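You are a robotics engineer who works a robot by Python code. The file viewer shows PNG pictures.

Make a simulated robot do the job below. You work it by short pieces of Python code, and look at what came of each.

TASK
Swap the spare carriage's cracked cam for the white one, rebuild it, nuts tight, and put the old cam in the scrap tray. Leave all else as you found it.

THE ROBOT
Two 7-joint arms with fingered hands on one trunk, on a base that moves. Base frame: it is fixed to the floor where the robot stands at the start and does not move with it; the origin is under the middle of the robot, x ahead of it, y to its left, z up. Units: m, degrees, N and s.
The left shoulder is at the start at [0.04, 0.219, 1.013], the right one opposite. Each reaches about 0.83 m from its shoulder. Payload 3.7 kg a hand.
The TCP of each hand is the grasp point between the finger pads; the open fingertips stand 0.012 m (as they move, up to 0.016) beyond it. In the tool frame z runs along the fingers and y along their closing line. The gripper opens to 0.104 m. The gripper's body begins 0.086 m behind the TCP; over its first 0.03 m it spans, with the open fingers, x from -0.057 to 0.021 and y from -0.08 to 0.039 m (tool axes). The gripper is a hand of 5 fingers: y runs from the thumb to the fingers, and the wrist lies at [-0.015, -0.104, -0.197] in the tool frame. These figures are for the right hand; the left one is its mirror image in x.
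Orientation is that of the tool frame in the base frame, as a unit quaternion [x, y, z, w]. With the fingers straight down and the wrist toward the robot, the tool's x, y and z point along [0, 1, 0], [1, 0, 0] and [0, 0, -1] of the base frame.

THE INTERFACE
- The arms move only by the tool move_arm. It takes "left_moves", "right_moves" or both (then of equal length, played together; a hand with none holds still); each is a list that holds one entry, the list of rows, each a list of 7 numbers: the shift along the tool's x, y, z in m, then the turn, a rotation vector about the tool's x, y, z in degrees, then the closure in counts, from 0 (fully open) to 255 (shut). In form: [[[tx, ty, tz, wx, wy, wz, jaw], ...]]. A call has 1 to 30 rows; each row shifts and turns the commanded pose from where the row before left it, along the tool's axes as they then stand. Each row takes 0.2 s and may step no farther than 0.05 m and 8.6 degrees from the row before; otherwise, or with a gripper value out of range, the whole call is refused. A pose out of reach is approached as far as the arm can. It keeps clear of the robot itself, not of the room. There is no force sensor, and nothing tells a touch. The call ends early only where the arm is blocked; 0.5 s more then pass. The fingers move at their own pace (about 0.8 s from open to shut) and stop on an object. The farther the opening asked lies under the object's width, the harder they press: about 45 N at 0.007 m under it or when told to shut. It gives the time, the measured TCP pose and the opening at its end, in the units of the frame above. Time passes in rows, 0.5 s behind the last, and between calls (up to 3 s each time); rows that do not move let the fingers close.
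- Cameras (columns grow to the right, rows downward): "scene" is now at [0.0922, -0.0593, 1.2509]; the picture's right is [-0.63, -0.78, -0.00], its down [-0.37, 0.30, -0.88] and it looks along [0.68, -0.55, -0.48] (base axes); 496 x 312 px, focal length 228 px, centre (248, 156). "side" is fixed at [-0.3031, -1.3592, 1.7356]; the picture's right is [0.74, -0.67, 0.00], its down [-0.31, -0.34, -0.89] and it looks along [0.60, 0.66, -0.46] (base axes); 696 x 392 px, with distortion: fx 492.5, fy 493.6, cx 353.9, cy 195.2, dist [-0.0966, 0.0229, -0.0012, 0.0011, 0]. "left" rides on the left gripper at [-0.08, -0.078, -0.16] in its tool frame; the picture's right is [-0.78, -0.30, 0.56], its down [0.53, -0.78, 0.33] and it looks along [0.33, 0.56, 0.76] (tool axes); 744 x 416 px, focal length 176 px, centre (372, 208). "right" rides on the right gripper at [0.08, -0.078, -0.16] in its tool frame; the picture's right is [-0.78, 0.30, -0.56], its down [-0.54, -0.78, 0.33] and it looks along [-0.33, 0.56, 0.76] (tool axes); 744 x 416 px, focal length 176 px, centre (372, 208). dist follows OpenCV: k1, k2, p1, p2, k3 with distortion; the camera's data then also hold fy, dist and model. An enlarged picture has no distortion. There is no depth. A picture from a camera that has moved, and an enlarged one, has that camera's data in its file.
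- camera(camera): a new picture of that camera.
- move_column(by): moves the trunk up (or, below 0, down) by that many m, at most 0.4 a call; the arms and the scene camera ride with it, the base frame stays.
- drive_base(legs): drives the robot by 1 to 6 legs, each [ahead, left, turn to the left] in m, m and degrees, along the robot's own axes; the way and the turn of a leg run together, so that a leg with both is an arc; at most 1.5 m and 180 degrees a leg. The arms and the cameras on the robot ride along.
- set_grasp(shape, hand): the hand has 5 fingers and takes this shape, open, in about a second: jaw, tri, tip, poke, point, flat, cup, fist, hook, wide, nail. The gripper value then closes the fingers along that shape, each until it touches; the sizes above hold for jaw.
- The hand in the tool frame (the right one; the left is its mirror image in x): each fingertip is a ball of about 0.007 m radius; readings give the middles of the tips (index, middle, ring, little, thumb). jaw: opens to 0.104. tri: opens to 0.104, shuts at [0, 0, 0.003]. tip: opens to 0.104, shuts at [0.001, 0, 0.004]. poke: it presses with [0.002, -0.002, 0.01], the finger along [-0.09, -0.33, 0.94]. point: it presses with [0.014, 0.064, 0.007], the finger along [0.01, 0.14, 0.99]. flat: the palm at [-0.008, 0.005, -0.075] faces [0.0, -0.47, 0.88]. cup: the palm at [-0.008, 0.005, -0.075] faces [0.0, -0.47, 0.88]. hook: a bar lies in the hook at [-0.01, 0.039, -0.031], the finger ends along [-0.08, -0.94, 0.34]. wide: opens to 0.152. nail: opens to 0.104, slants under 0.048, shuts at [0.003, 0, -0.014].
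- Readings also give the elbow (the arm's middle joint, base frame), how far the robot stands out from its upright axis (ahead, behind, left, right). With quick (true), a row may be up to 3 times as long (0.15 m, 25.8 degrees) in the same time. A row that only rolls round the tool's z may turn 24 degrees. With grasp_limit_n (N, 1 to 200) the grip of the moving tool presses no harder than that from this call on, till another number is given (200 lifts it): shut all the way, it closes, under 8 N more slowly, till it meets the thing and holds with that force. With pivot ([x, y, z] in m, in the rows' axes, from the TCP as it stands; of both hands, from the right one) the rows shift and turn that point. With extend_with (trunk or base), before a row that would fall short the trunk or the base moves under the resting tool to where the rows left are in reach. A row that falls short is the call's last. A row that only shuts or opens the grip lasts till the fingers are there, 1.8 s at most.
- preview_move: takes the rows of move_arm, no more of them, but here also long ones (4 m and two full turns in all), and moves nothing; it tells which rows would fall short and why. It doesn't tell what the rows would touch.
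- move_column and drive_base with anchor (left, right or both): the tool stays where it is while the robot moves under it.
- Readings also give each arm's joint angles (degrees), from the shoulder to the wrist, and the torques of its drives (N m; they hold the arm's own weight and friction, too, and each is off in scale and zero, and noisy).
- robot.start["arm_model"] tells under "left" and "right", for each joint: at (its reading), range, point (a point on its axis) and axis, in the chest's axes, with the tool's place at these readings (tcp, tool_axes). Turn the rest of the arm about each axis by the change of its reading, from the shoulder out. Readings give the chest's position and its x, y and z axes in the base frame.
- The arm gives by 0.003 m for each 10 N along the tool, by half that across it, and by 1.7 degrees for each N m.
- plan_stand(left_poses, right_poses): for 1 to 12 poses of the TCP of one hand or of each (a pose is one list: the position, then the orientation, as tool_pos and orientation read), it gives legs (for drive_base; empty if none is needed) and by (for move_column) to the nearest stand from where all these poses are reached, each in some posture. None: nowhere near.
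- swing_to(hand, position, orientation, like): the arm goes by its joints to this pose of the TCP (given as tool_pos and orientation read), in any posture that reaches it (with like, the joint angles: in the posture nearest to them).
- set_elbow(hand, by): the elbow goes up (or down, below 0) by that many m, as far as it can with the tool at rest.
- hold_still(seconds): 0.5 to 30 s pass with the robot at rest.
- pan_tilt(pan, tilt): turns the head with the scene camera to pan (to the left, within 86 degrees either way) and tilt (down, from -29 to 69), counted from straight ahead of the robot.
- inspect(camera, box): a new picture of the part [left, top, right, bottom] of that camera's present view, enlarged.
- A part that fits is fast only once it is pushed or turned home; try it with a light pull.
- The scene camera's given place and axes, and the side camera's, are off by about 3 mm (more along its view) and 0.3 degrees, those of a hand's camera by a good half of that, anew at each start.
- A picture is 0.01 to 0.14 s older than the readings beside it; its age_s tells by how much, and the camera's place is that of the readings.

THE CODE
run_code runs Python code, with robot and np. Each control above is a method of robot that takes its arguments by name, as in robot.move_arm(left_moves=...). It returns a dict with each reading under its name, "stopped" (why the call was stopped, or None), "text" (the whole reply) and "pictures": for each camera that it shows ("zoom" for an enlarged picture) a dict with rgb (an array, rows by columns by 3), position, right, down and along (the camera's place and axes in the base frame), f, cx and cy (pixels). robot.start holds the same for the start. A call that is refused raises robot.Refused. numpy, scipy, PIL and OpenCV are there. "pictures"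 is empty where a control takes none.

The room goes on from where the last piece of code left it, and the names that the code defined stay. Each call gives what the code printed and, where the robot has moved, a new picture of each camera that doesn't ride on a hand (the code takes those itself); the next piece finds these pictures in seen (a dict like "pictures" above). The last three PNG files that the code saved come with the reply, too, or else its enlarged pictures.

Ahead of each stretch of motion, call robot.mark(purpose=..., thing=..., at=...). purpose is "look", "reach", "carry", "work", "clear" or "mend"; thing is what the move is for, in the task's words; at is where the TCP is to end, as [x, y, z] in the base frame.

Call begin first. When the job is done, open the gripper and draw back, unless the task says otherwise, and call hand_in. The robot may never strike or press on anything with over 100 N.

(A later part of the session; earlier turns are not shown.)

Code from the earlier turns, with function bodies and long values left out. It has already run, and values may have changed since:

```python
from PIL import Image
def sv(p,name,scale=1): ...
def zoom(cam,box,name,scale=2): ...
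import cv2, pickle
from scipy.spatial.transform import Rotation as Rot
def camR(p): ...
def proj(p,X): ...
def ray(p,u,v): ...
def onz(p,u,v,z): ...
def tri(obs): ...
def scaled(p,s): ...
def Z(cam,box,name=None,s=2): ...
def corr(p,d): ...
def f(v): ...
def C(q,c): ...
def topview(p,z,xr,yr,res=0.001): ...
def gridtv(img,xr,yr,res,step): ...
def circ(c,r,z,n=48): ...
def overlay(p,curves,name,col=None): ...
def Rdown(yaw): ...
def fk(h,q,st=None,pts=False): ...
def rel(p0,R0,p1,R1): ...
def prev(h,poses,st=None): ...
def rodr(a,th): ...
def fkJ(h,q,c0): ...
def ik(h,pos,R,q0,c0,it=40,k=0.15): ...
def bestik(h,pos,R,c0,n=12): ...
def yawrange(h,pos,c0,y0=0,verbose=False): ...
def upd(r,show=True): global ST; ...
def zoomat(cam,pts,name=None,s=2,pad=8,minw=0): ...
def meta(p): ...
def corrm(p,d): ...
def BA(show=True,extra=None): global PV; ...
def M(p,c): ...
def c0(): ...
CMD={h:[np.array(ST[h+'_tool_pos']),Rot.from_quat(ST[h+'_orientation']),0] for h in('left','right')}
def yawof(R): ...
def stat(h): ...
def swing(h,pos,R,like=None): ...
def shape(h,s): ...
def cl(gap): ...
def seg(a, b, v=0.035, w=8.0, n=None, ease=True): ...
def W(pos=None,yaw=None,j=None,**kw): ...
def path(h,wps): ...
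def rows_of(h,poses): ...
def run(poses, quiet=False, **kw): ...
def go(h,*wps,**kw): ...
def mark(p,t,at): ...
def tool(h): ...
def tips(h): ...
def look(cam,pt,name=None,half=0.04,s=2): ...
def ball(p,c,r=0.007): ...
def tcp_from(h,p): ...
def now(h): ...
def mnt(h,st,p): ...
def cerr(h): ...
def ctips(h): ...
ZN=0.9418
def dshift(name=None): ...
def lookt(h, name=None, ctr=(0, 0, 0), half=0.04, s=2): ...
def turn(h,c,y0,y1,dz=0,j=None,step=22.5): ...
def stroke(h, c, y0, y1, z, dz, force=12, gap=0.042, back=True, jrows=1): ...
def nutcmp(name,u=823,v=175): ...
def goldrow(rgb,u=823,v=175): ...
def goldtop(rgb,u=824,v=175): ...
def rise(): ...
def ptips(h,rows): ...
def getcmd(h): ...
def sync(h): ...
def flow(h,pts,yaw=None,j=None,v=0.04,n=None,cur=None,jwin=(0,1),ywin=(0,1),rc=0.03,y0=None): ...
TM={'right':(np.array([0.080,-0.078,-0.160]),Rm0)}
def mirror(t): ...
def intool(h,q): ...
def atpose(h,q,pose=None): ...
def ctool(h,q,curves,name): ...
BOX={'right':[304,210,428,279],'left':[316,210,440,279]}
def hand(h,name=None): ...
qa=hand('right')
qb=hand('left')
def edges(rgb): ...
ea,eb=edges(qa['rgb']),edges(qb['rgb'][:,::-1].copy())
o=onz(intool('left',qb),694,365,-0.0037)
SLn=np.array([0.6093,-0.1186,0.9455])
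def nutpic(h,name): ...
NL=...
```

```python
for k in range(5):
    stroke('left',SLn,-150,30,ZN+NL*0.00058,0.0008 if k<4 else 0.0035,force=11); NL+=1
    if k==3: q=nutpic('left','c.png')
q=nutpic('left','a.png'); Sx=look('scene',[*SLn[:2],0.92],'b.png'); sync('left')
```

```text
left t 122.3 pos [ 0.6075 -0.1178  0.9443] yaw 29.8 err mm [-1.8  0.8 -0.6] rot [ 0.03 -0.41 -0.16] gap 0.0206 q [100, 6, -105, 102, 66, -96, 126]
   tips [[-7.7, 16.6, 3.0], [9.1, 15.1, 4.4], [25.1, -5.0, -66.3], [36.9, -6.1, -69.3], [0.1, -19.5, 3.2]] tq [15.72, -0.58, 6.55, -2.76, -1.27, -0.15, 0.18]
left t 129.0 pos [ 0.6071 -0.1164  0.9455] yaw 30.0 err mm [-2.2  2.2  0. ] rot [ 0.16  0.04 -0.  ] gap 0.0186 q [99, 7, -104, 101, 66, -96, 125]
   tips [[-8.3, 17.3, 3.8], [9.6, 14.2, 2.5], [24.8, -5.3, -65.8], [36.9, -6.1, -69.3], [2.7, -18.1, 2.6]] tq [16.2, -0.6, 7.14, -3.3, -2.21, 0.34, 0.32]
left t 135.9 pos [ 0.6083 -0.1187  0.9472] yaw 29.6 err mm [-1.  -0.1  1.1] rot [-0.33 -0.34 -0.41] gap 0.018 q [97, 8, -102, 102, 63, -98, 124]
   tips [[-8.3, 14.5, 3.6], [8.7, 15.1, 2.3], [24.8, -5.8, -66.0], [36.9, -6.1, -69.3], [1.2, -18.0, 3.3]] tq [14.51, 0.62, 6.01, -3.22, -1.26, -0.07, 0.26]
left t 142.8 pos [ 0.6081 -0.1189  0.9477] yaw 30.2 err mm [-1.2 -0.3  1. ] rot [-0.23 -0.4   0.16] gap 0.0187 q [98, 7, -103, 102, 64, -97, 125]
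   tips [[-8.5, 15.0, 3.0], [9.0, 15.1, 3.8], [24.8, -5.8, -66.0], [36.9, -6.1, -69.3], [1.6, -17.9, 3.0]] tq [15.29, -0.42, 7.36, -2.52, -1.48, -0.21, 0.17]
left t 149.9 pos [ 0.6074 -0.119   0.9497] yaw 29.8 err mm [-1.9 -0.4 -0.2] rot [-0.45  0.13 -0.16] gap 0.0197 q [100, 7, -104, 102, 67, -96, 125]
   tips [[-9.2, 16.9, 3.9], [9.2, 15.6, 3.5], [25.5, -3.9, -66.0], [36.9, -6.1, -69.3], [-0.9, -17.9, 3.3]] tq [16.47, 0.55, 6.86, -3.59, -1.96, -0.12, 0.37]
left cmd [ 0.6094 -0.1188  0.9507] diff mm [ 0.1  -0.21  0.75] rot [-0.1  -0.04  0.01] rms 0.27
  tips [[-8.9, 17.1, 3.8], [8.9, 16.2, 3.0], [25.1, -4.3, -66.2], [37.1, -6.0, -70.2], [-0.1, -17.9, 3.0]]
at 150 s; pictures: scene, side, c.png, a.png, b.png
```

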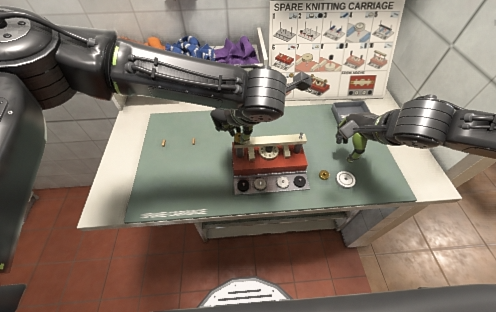

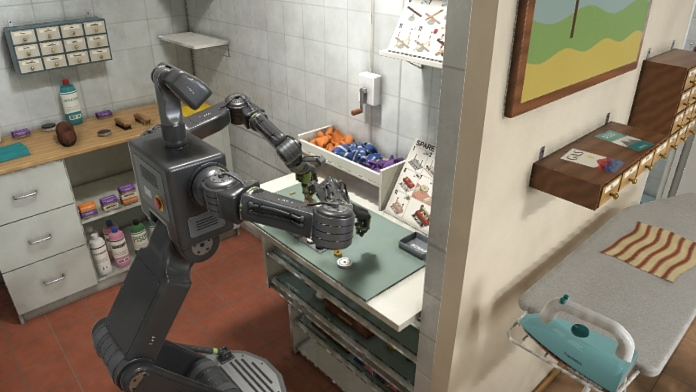

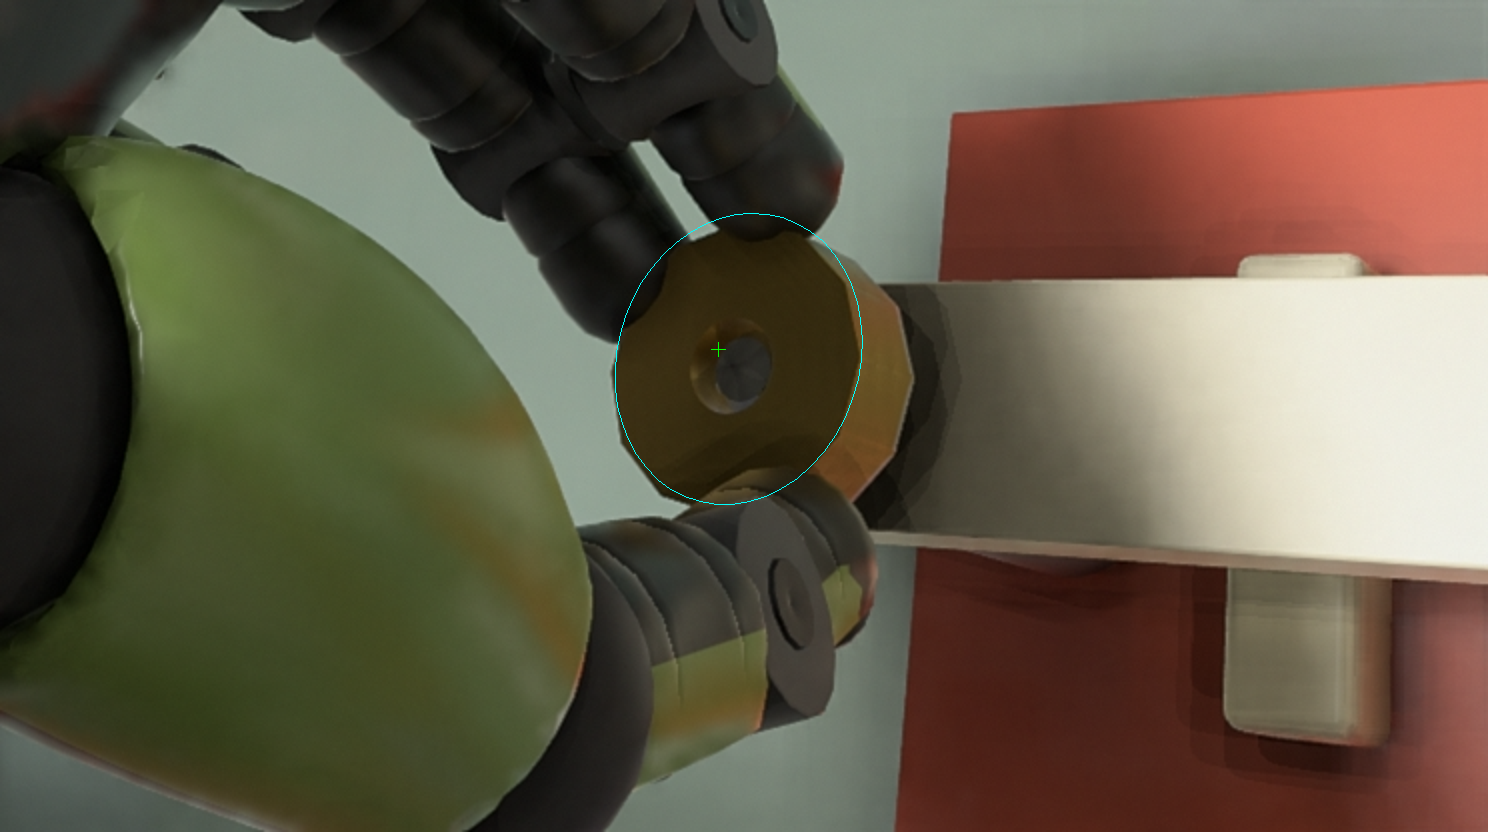

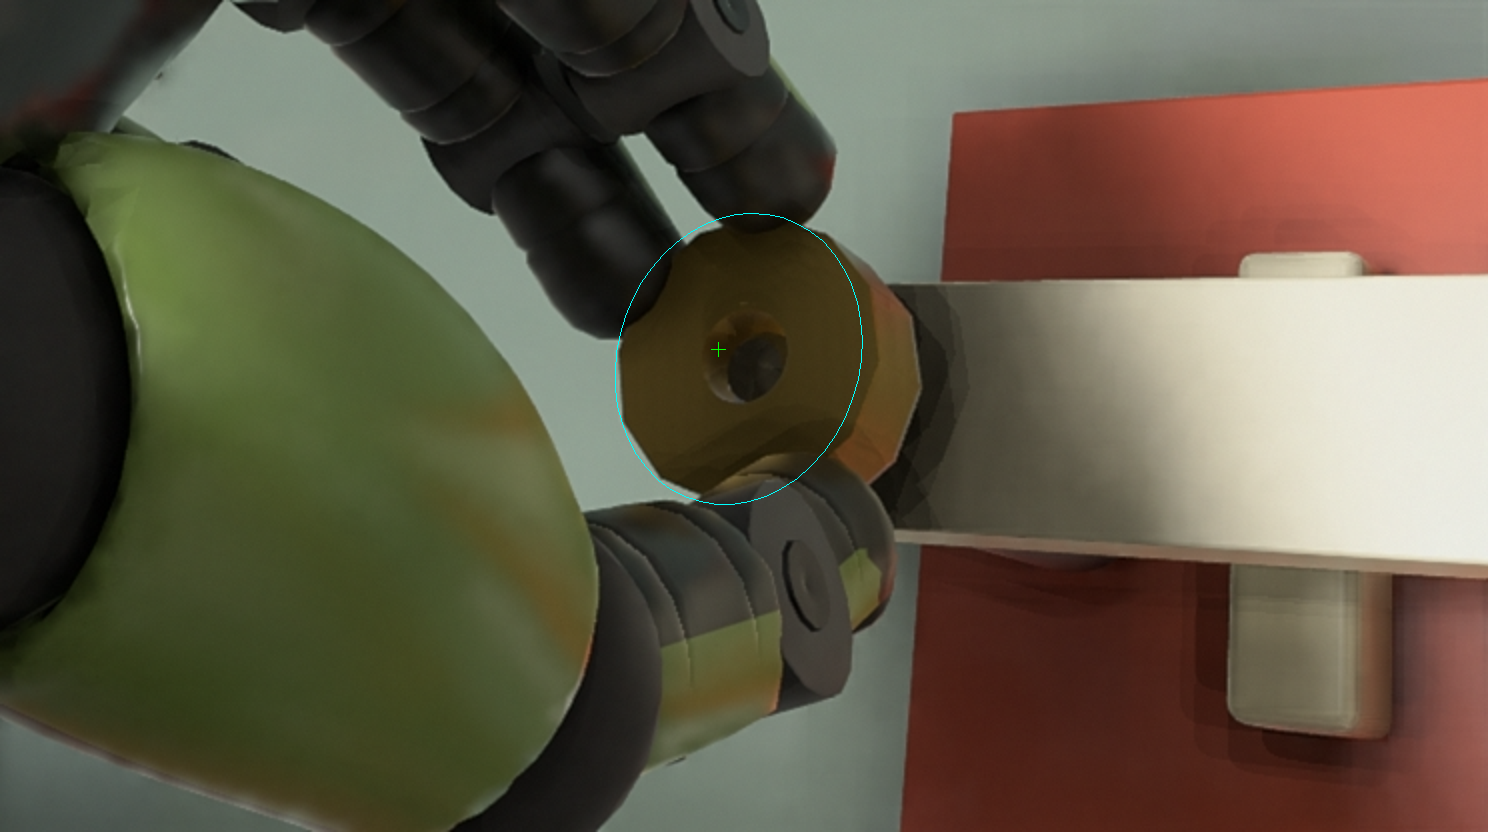

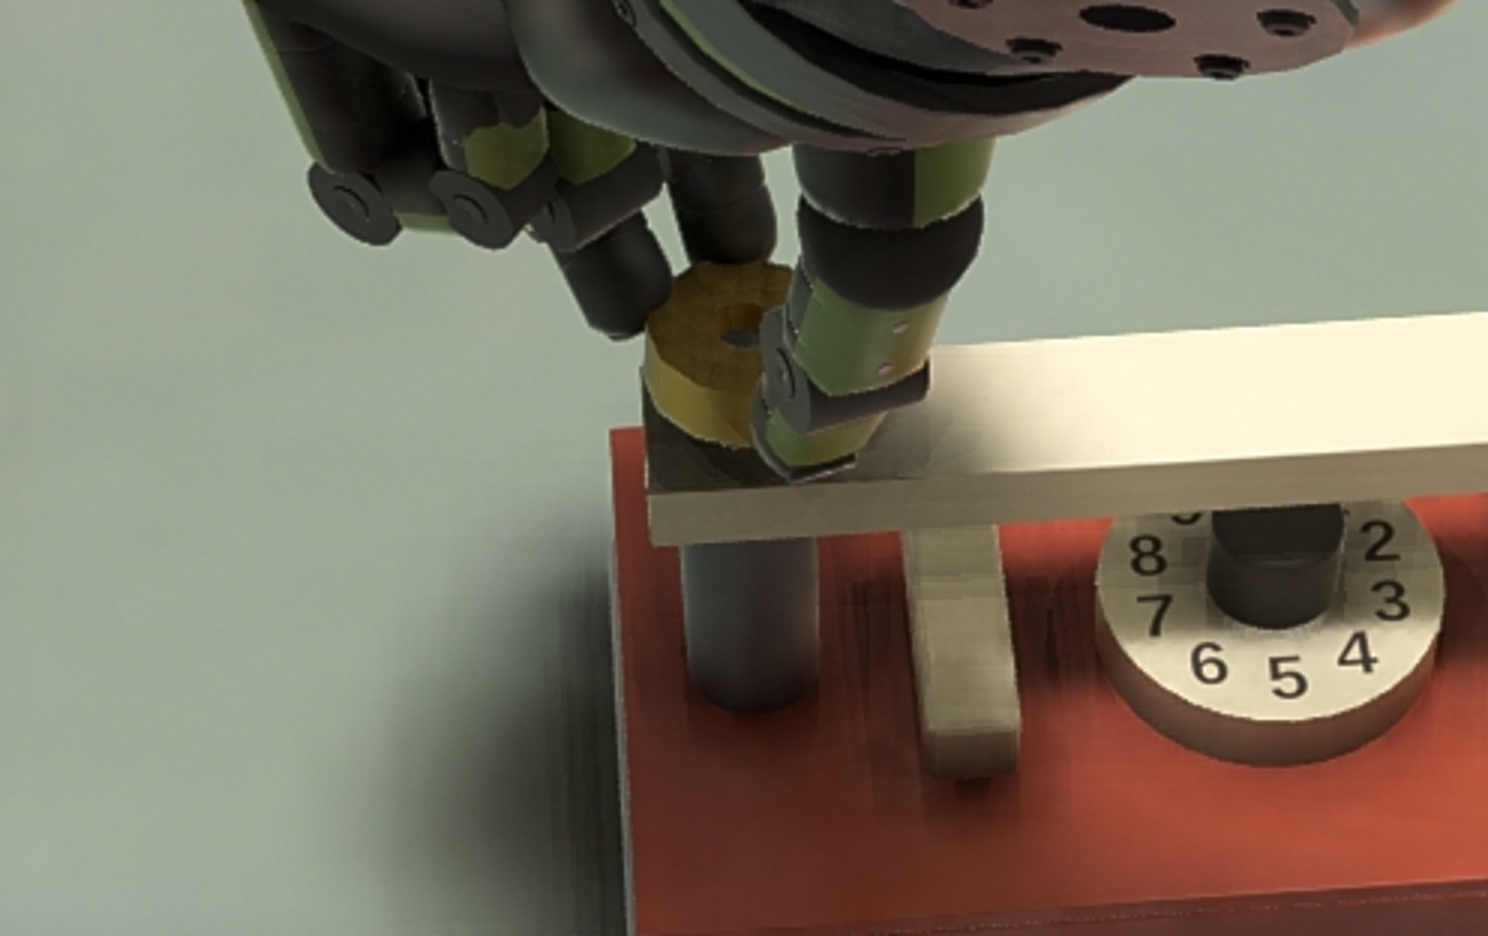

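```python
go('left',W(d=[0,0,0.003],n=2)); q=nutpic('left','a.png'); Sx=look('scene',[*SLn[:2],0.92],'b.png')
```

```text
left t 150.6 pos [ 0.6083 -0.1193  0.9526] yaw 29.8 err mm [-1.1 -0.5 -1.1] rot [-0.32  0.01 -0.17] gap 0.0192 q [100, 7, -104, 101, 67, -96, 125]
   tips [[-9.2, 16.9, 3.9], [9.2, 15.6, 3.5], [25.5, -3.9, -66.0], [36.9, -6.1, -69.3], [-0.3, -17.3, 3.2]] tq [16.37, -0.51, 7.31, -2.93, -1.61, 0.1, 0.31]
at 151 s; pictures: scene, side, a.png, b.png
```

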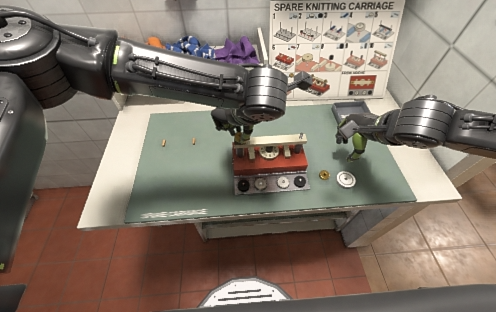

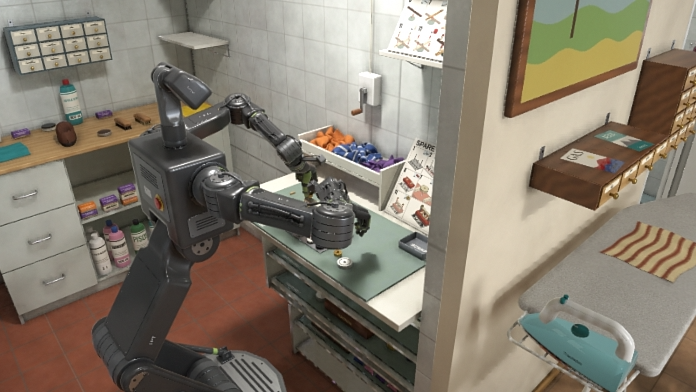

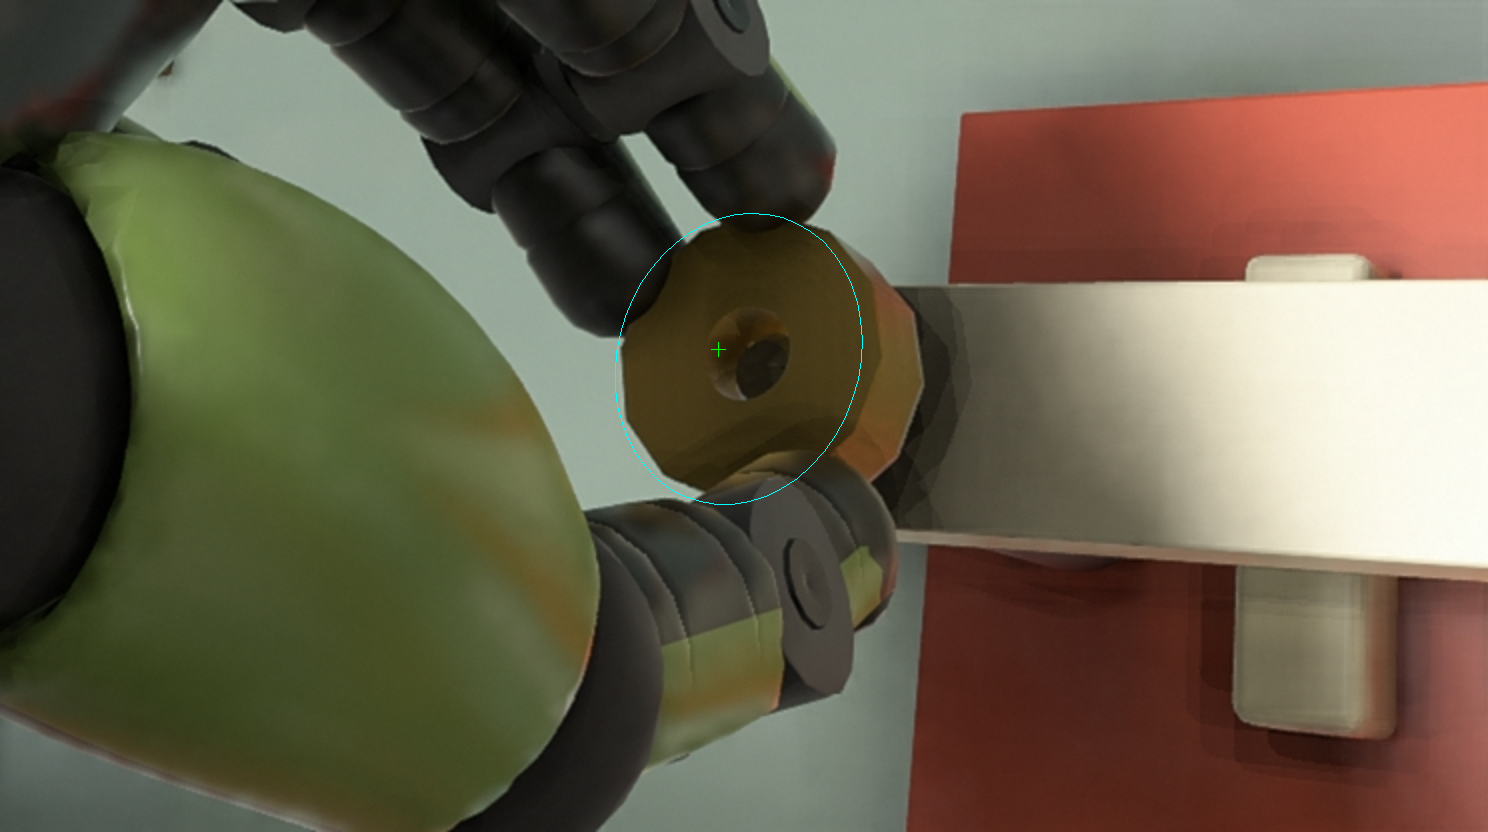

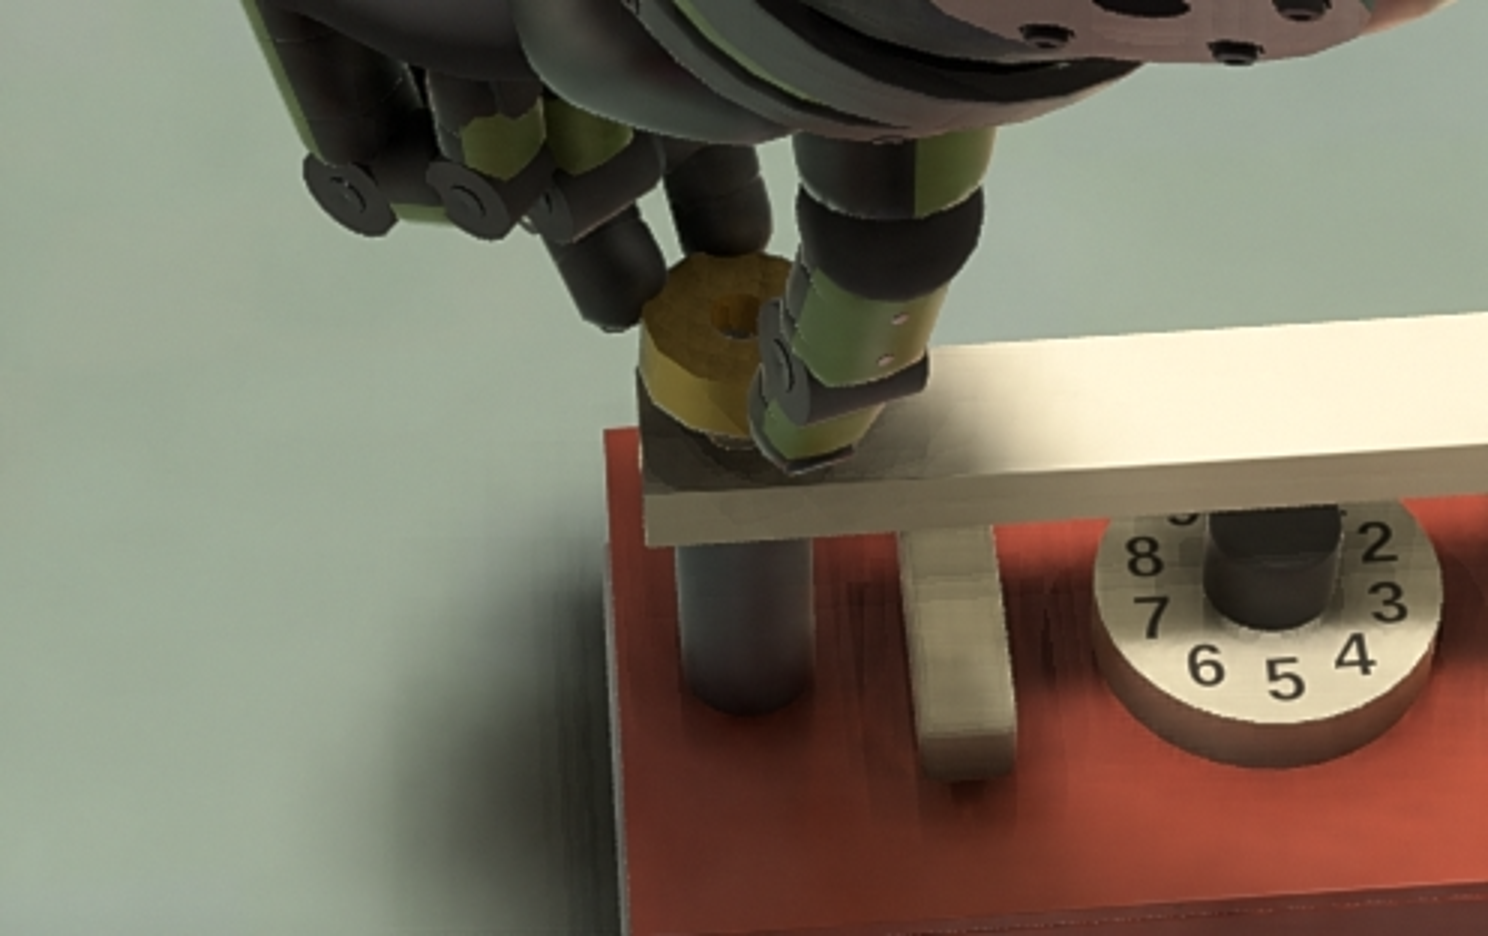

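```python
NUTL=np.array([0.525,-0.058])
def pv(h,poses):
    rows=rows_of(h,poses); out=[]
    if len(rows)>30: rows=rows_of(h,poses[1::2])
    t=robot.preview_move(**{h+'_moves':[rows]})['text']; ok=t.startswith('every row'); 
    if not ok: print(h,t[:400])
    return ok
a=path('left',[W(d=[0,0,0.006],n=1),W(d=[0,0,0.010],n=1)])
a+=flow('left',[[0.60,-0.105,0.975],[*NUTL,0.955],[*NUTL,0.852]],yaw=0,cur=a[-1],ywin=(0,0.6))
assert pv('left',a)
mark('carry','left nut',[*NUTL,0.8418])
run({'left':a},grasp_limit_n=11); q=nutpic('left','a.png')
```

```text
left t 152.9 pos [ 0.524  -0.0563  0.8489] yaw 0.0 err mm [-1.   1.7 -3.1] rot [0.16 0.16 0.  ] gap 0.0216 q [91, 23, -118, 128, 37, -83, 118]
   tips [[-7.8, 18.5, 4.1], [9.2, 15.6, 3.5], [25.5, -3.9, -66.0], [36.9, -6.1, -69.3], [-1.3, -16.9, 1.5]] tq [13.53, -0.43, 5.62, 0.75, -0.78, -0.32, 0.15]
at 153 s; pictures: scene, side, a.png
```

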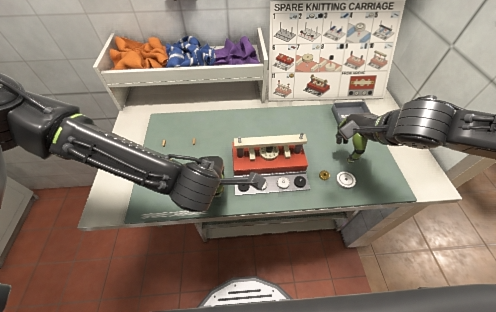

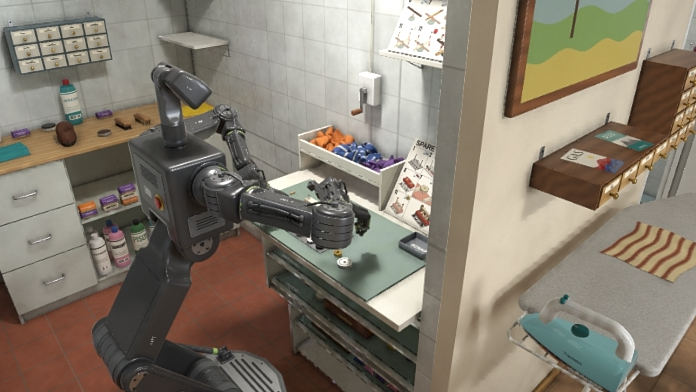

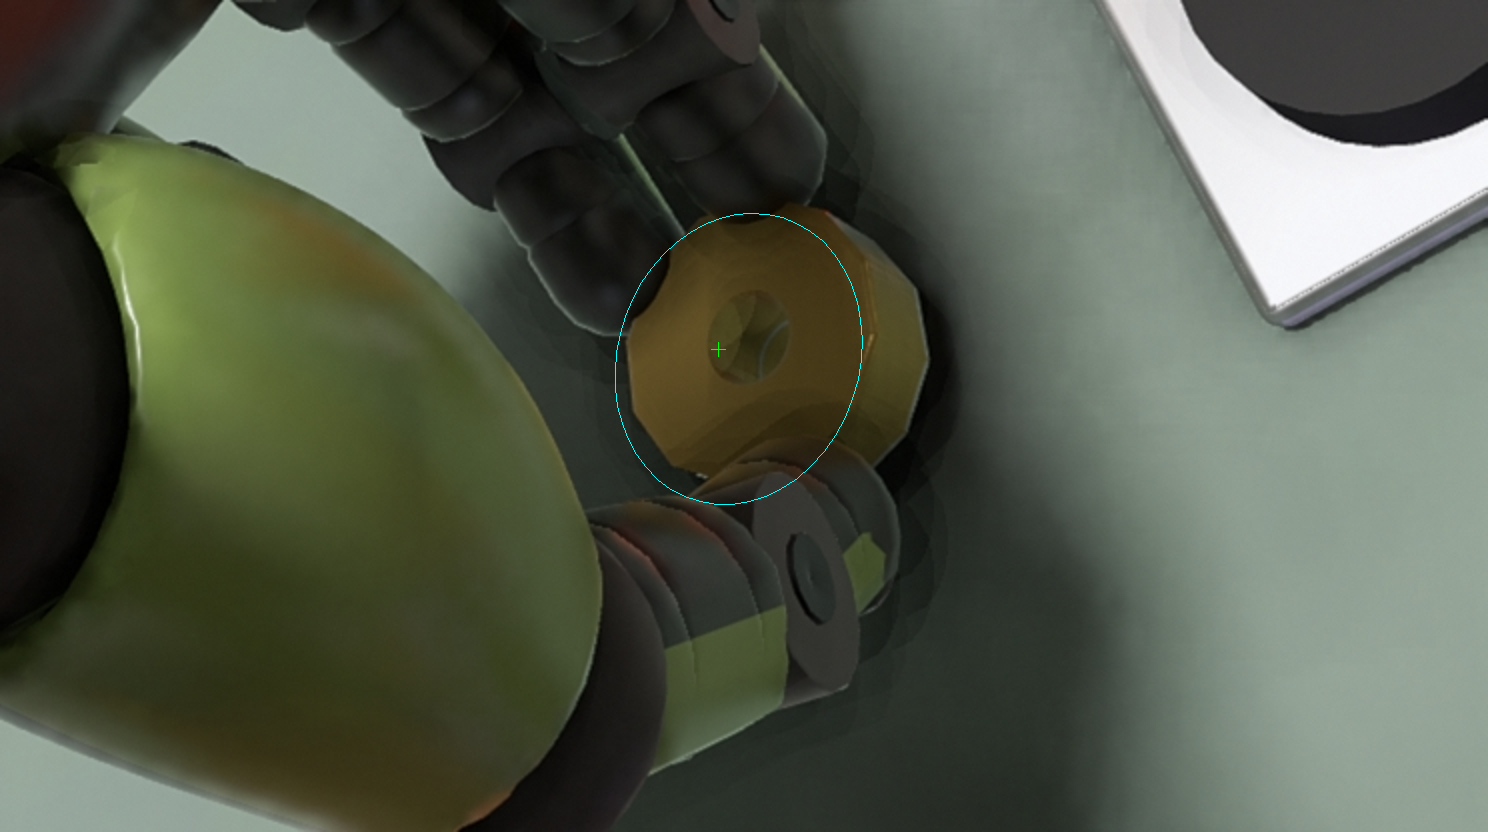

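```python
go('left',W([*NUTL,0.8443],n=2),W(j=cl(0.042),n=1),quiet=True); q=nutpic('left','c.png'); HNL=q; POSE_NL=list(CMD['left'])
SRn=np.array([0.6115,-0.2748,0.9452]); SC=(SLn+SRn)/2; YAW=np.degrees(np.arctan2(SRn[0]-SLn[0],SLn[1]-SRn[1])); print(SC,YAW)
sync('right')
pl_=flow('left',[[*NUTL,0.90],[0.585,0.03,0.93]],n=8)
pr_=flow('right',[[0.595,-0.33,0.985],[*SC[:2],0.985],[*SC[:2],0.958]],yaw=YAW,j=cl(0.044),n=11,rc=0.05)
assert pv('left',pl_) and pv('right',pr_)
mark('reach','handle',[*SC[:2],0.9255])
run({'left':pl_,'right':pr_})
def crect(c,yaw,lx,ly,z):
    R=Rot.from_euler('z',yaw,degrees=True); return np.array([c[0],c[1],0])+R.apply(np.array([[lx/2,ly/2,z],[lx/2,-ly/2,z],[-lx/2,-ly/2,z],[-lx/2,ly/2,z],[lx/2,ly/2,z]]))
def wide(h,name=None,s=2):
    q=Z(h,{'right':[130,130,440,304],'left':[304,130,614,304]}[h],None,s); q['raw']=meta(q)
    if name: sv(q,name)
    return q
q=wide('right'); overlay(atpose('right',q),[SLn[None],SRn[None],crect(SC,YAW,0.024,0.184,0.928),crect(SC,YAW,0.095,0.196,0.872)],'a.png')
```

```text
[ 0.6104  -0.1967   0.94535] 0.8069294551024077
right cmd [ 0.5752 -0.3852  0.9144] diff mm [ 0.17 -0.18 -0.57] rot [ 0.   -0.04  0.08] rms 0.26
  tips [[9.1, 28.1, 4.3], [-7.9, 28.0, 3.2], [-24.9, -6.9, -54.9], [-35.9, -8.9, -61.8], [0.2, -29.0, 3.2]]
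left t 158.0 pos [0.5842 0.0313 0.9303] yaw 0.2 err mm [-0.8  1.3  0.3] rot [0.08 0.08 0.16] gap 0.0433 q [104, 44, -116, 129, 49, -71, 96]
   tips [[-7.2, 27.3, 3.9], [8.4, 28.0, 3.5], [25.2, -7.4, -56.1], [36.9, -7.9, -62.3], [0.3, -29.6, 2.7]] tq [12.3, -2.15, 5.75, -1.34, -0.78, -0.09, 0.17]
right t 158.0 pos [ 0.6104 -0.1963  0.9573] yaw 0.8 err mm [ 0.   0.4 -0.7] rot [-0.24  0.08  0.  ] gap 0.0431 q [96, 36, -100, 121, 53, -80, 90]
   tips [[8.9, 28.2, 4.4], [-8.2, 29.3, 2.4], [-25.1, -7.5, -54.6], [-36.4, -8.3, -62.5], [0.1, -30.3, 3.1]] tq [13.3, 0.08, 6.1, 0.0, -0.79, 0.06, -0.01]
at 158 s; pictures: scene, side, c.png, a.png
```

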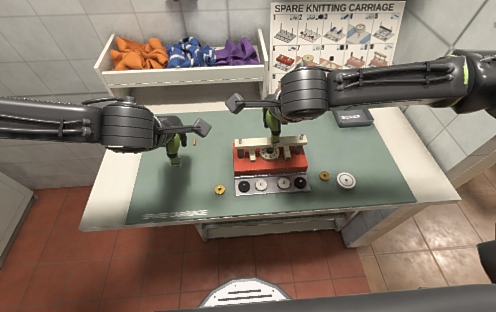

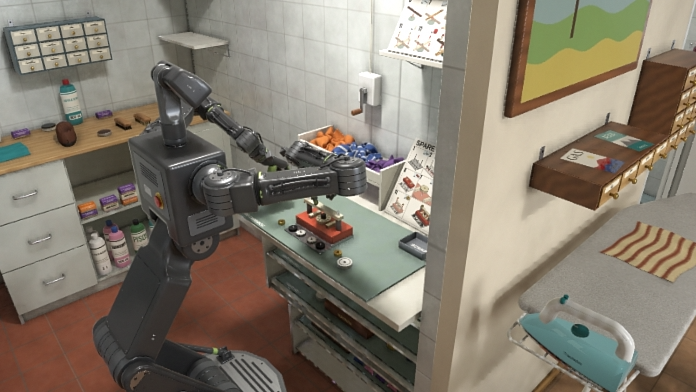

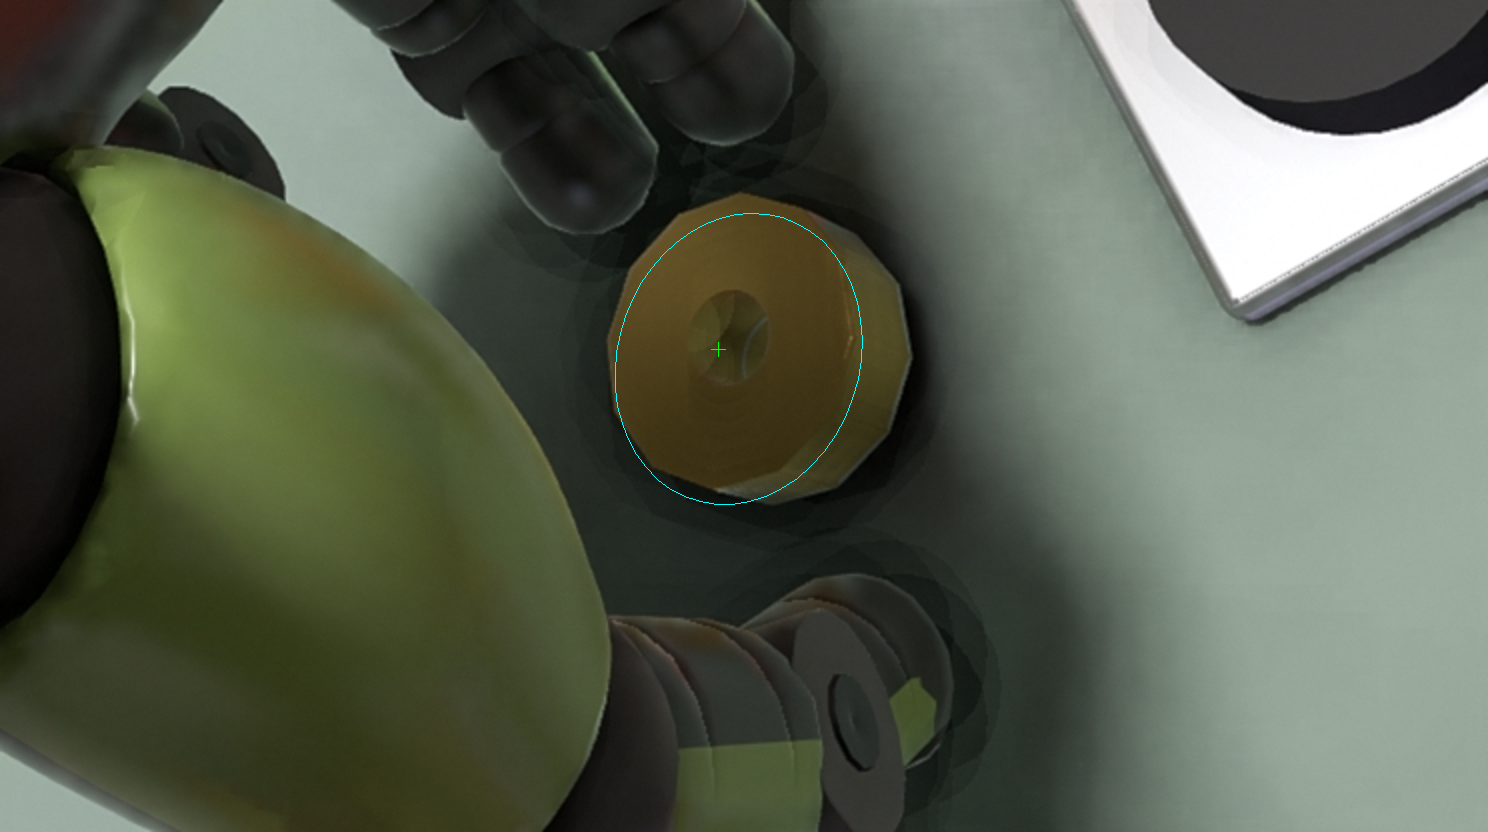

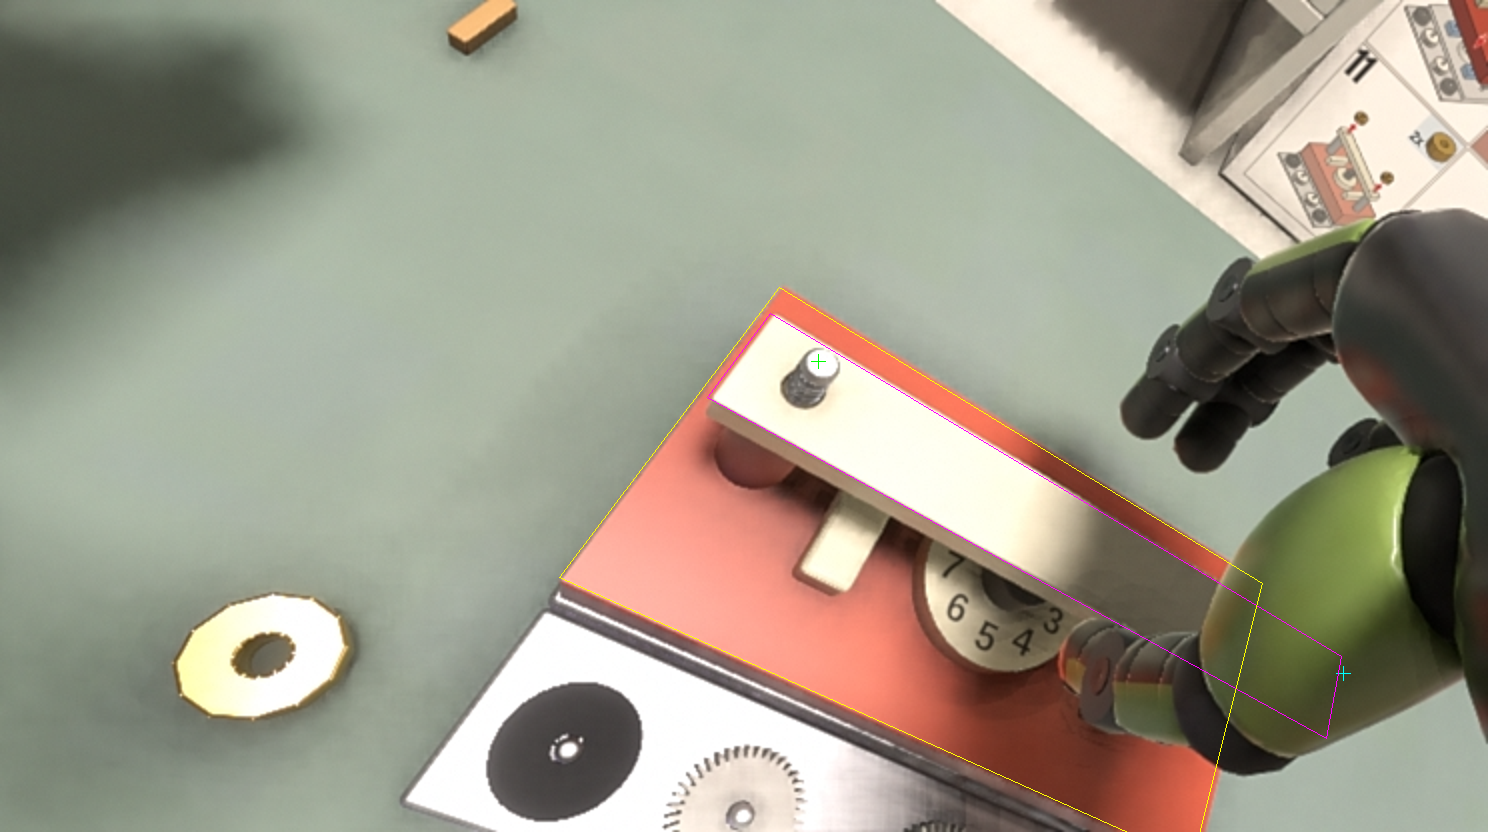

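```python
ZB=0.9275
go('right',W([*SC[:2],ZB+0.007],j=cl(0.038),n=2),W([*SC[:2],ZB],n=1),W(j=255,n=1),grasp_limit_n=14)
BAR0=wide('right'); BAR0h=hand('right'); overlay(atpose('right',BAR0),[SLn[None],SRn[None],crect(SC,YAW,0.024,0.184,0.928),crect(SC,YAW,0.095,0.196,0.872)],'a.png')
mark('carry','handle',[0.738,-0.165,0.8418])
go('right',W(d=[0,0,0.008],n=2)); Sx=look('scene',[*SC[:2],0.92],'b.png',half=0.08); q=wide('right','c.png')
```

```text
right t 160.6 pos [ 0.6105 -0.1975  0.9277] yaw 0.6 err mm [ 0.1 -0.8  0.2] rot [-0.08  0.08 -0.16] gap 0.0189 q [92, 36, -102, 120, 48, -78, 91]
   tips [[8.6, 14.8, 4.1], [-7.3, 15.8, 2.8], [-24.8, -6.5, -60.0], [-36.4, -8.1, -66.8], [-0.3, -17.9, 3.3]] tq [13.59, 0.06, 6.02, 0.38, -0.54, 0.01, -0.01]
right t 161.5 pos [ 0.6106 -0.1972  0.935 ] yaw 0.6 err mm [ 0.2 -0.5 -0.5] rot [-0.08  0.08 -0.16] gap 0.0188 q [92, 36, -101, 120, 49, -79, 90]
   tips [[8.6, 14.8, 4.1], [-7.4, 15.0, 4.2], [-25.0, -6.3, -65.1], [-36.7, -6.6, -69.6], [-0.3, -17.9, 3.3]] tq [14.24, -0.52, 6.47, -0.35, -0.83, -0.01, -0.03]
at 162 s; pictures: scene, side, a.png, b.png, c.png
```

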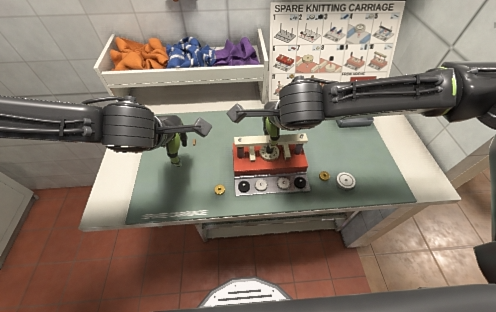

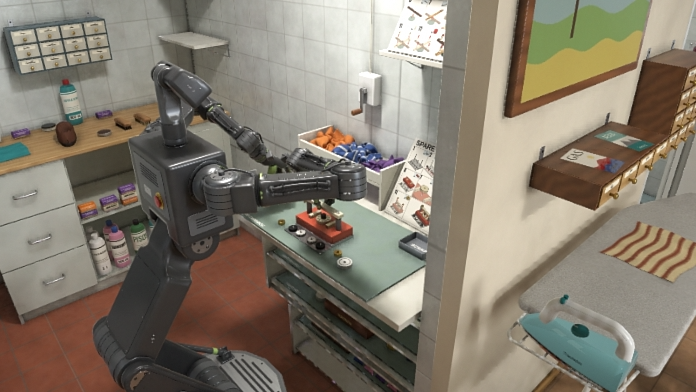

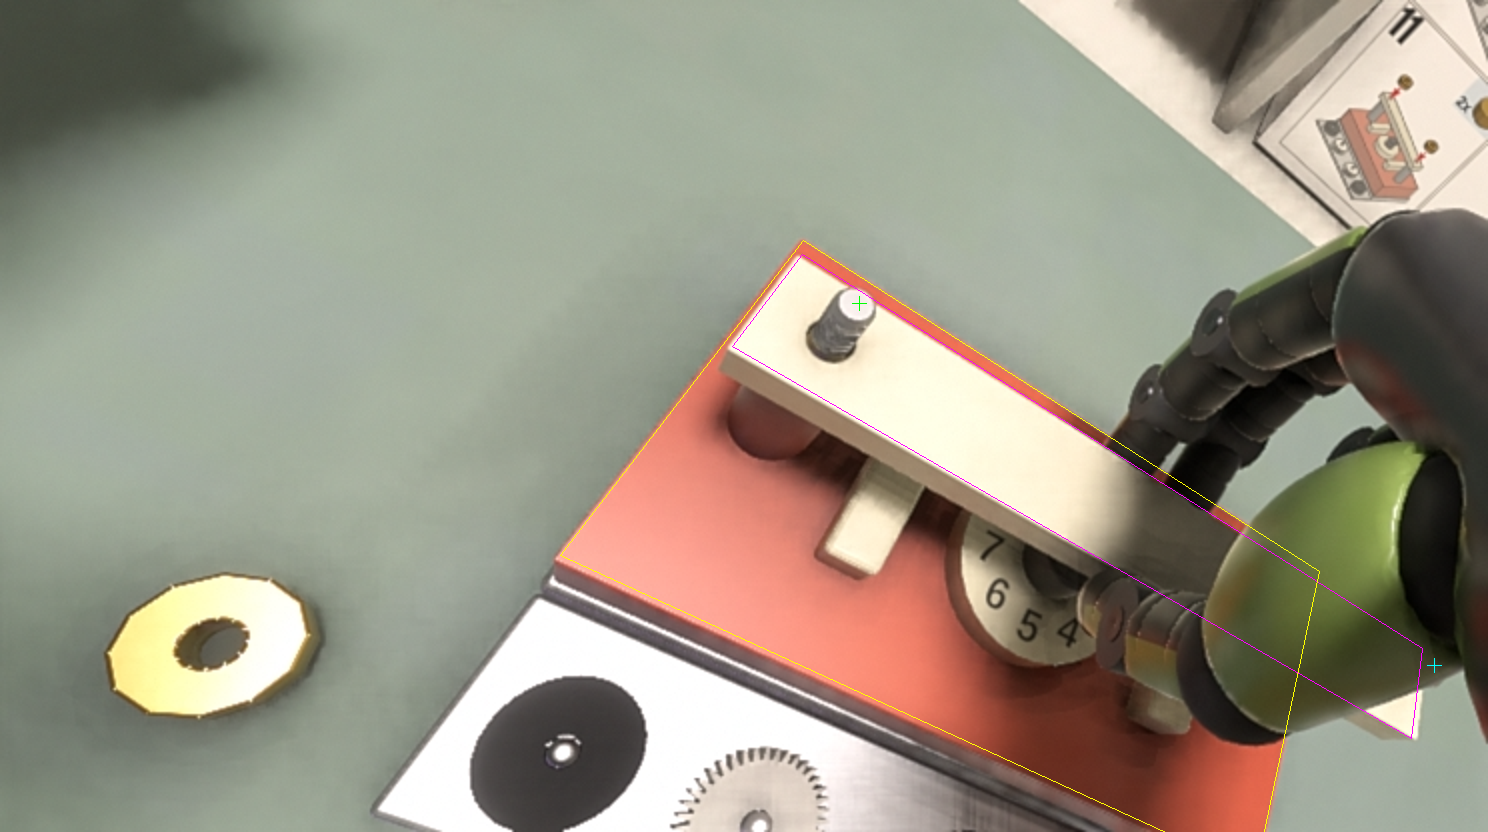

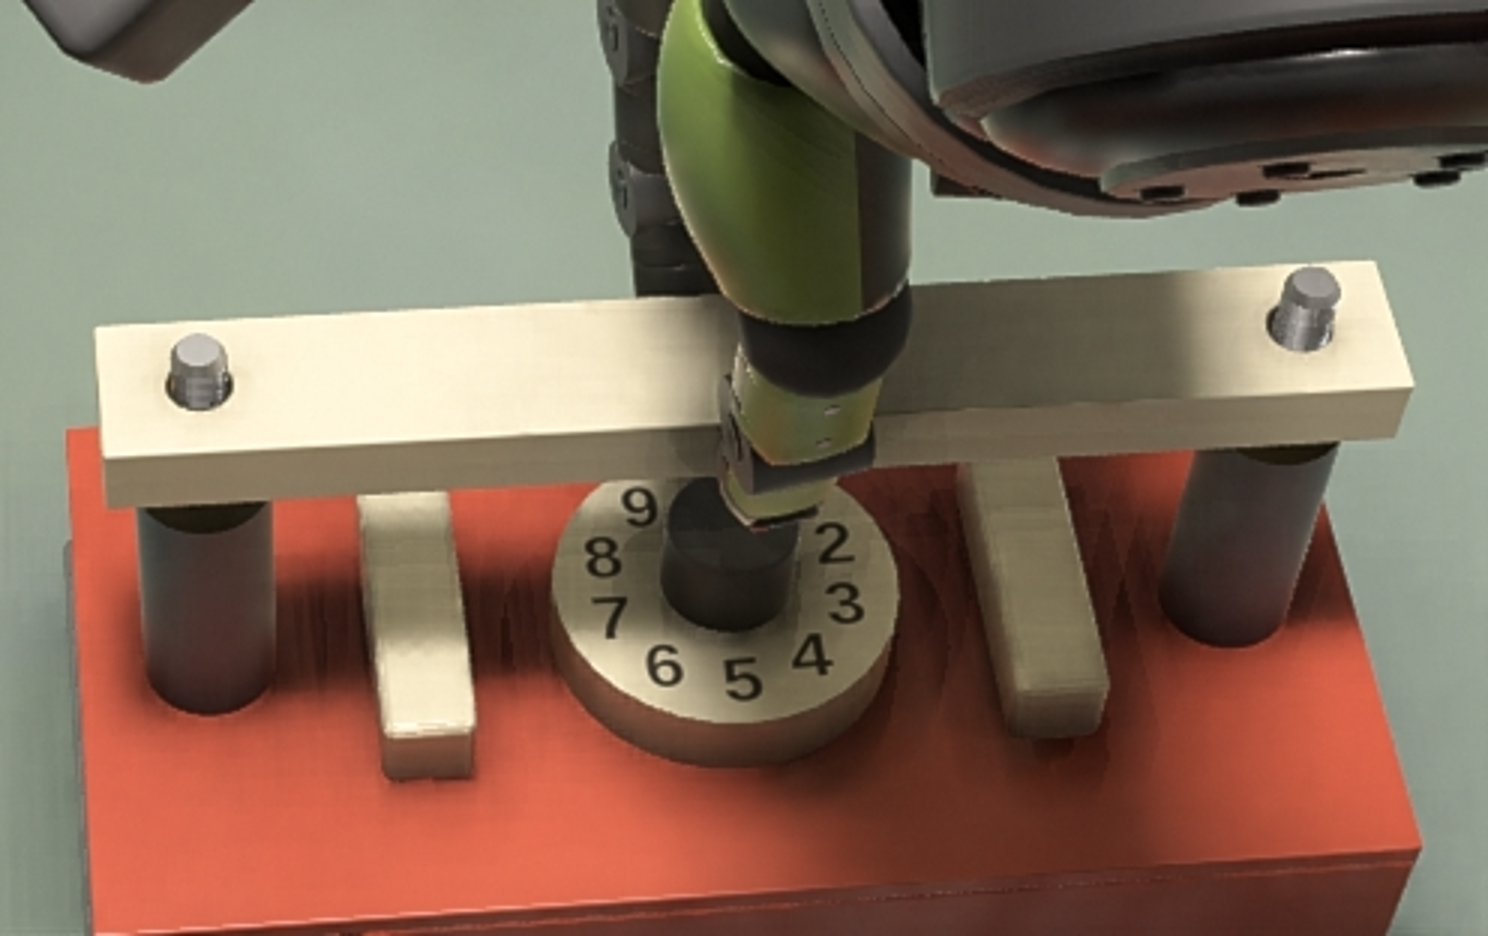

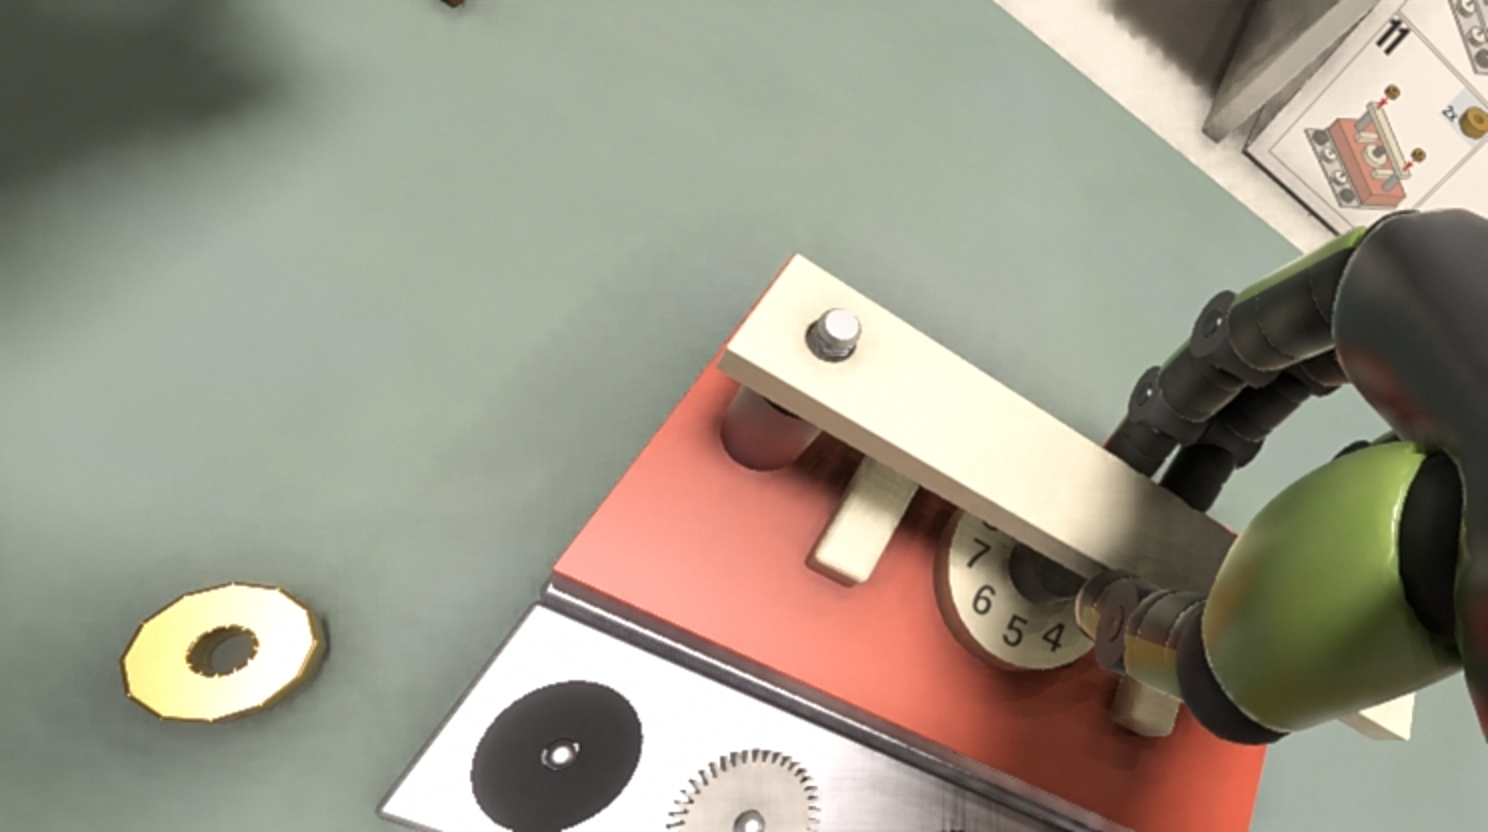

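```python
BARP=np.array([0.738,-0.185])
a=path('right',[W([*SC[:2],0.962],n=3)])
a+=flow('right',[[*SC[:2],0.975],[0.72,-0.19,0.97],[*BARP,0.93],[*BARP,0.85]],cur=a[-1],rc=0.04)
a+=seg(a[-1],[np.array([*BARP,0.8425]),a[-1][1],255],n=2)
assert pv('right',a)
run({'right':a}); q=wide('right','a.png'); Sx=look('scene',[*BARP,0.84],'b.png',half=0.09)
```

```text
right t 164.5 pos [ 0.7369 -0.1869  0.8427] yaw 0.9 err mm [-1.1 -1.9  0.2] rot [-0.33  0.16  0.08] gap 0.0188 q [82, 25, -103, 85, 46, -59, 77]
   tips [[8.6, 14.8, 4.1], [-9.1, 15.3, 3.6], [-25.1, -4.3, -64.6], [-37.0, -6.3, -71.0], [0.4, -19.0, 2.4]] tq [16.61, -0.22, 6.01, 0.07, -0.7, 0.18, 0.11]
at 165 s; pictures: scene, side, a.png, b.png
```

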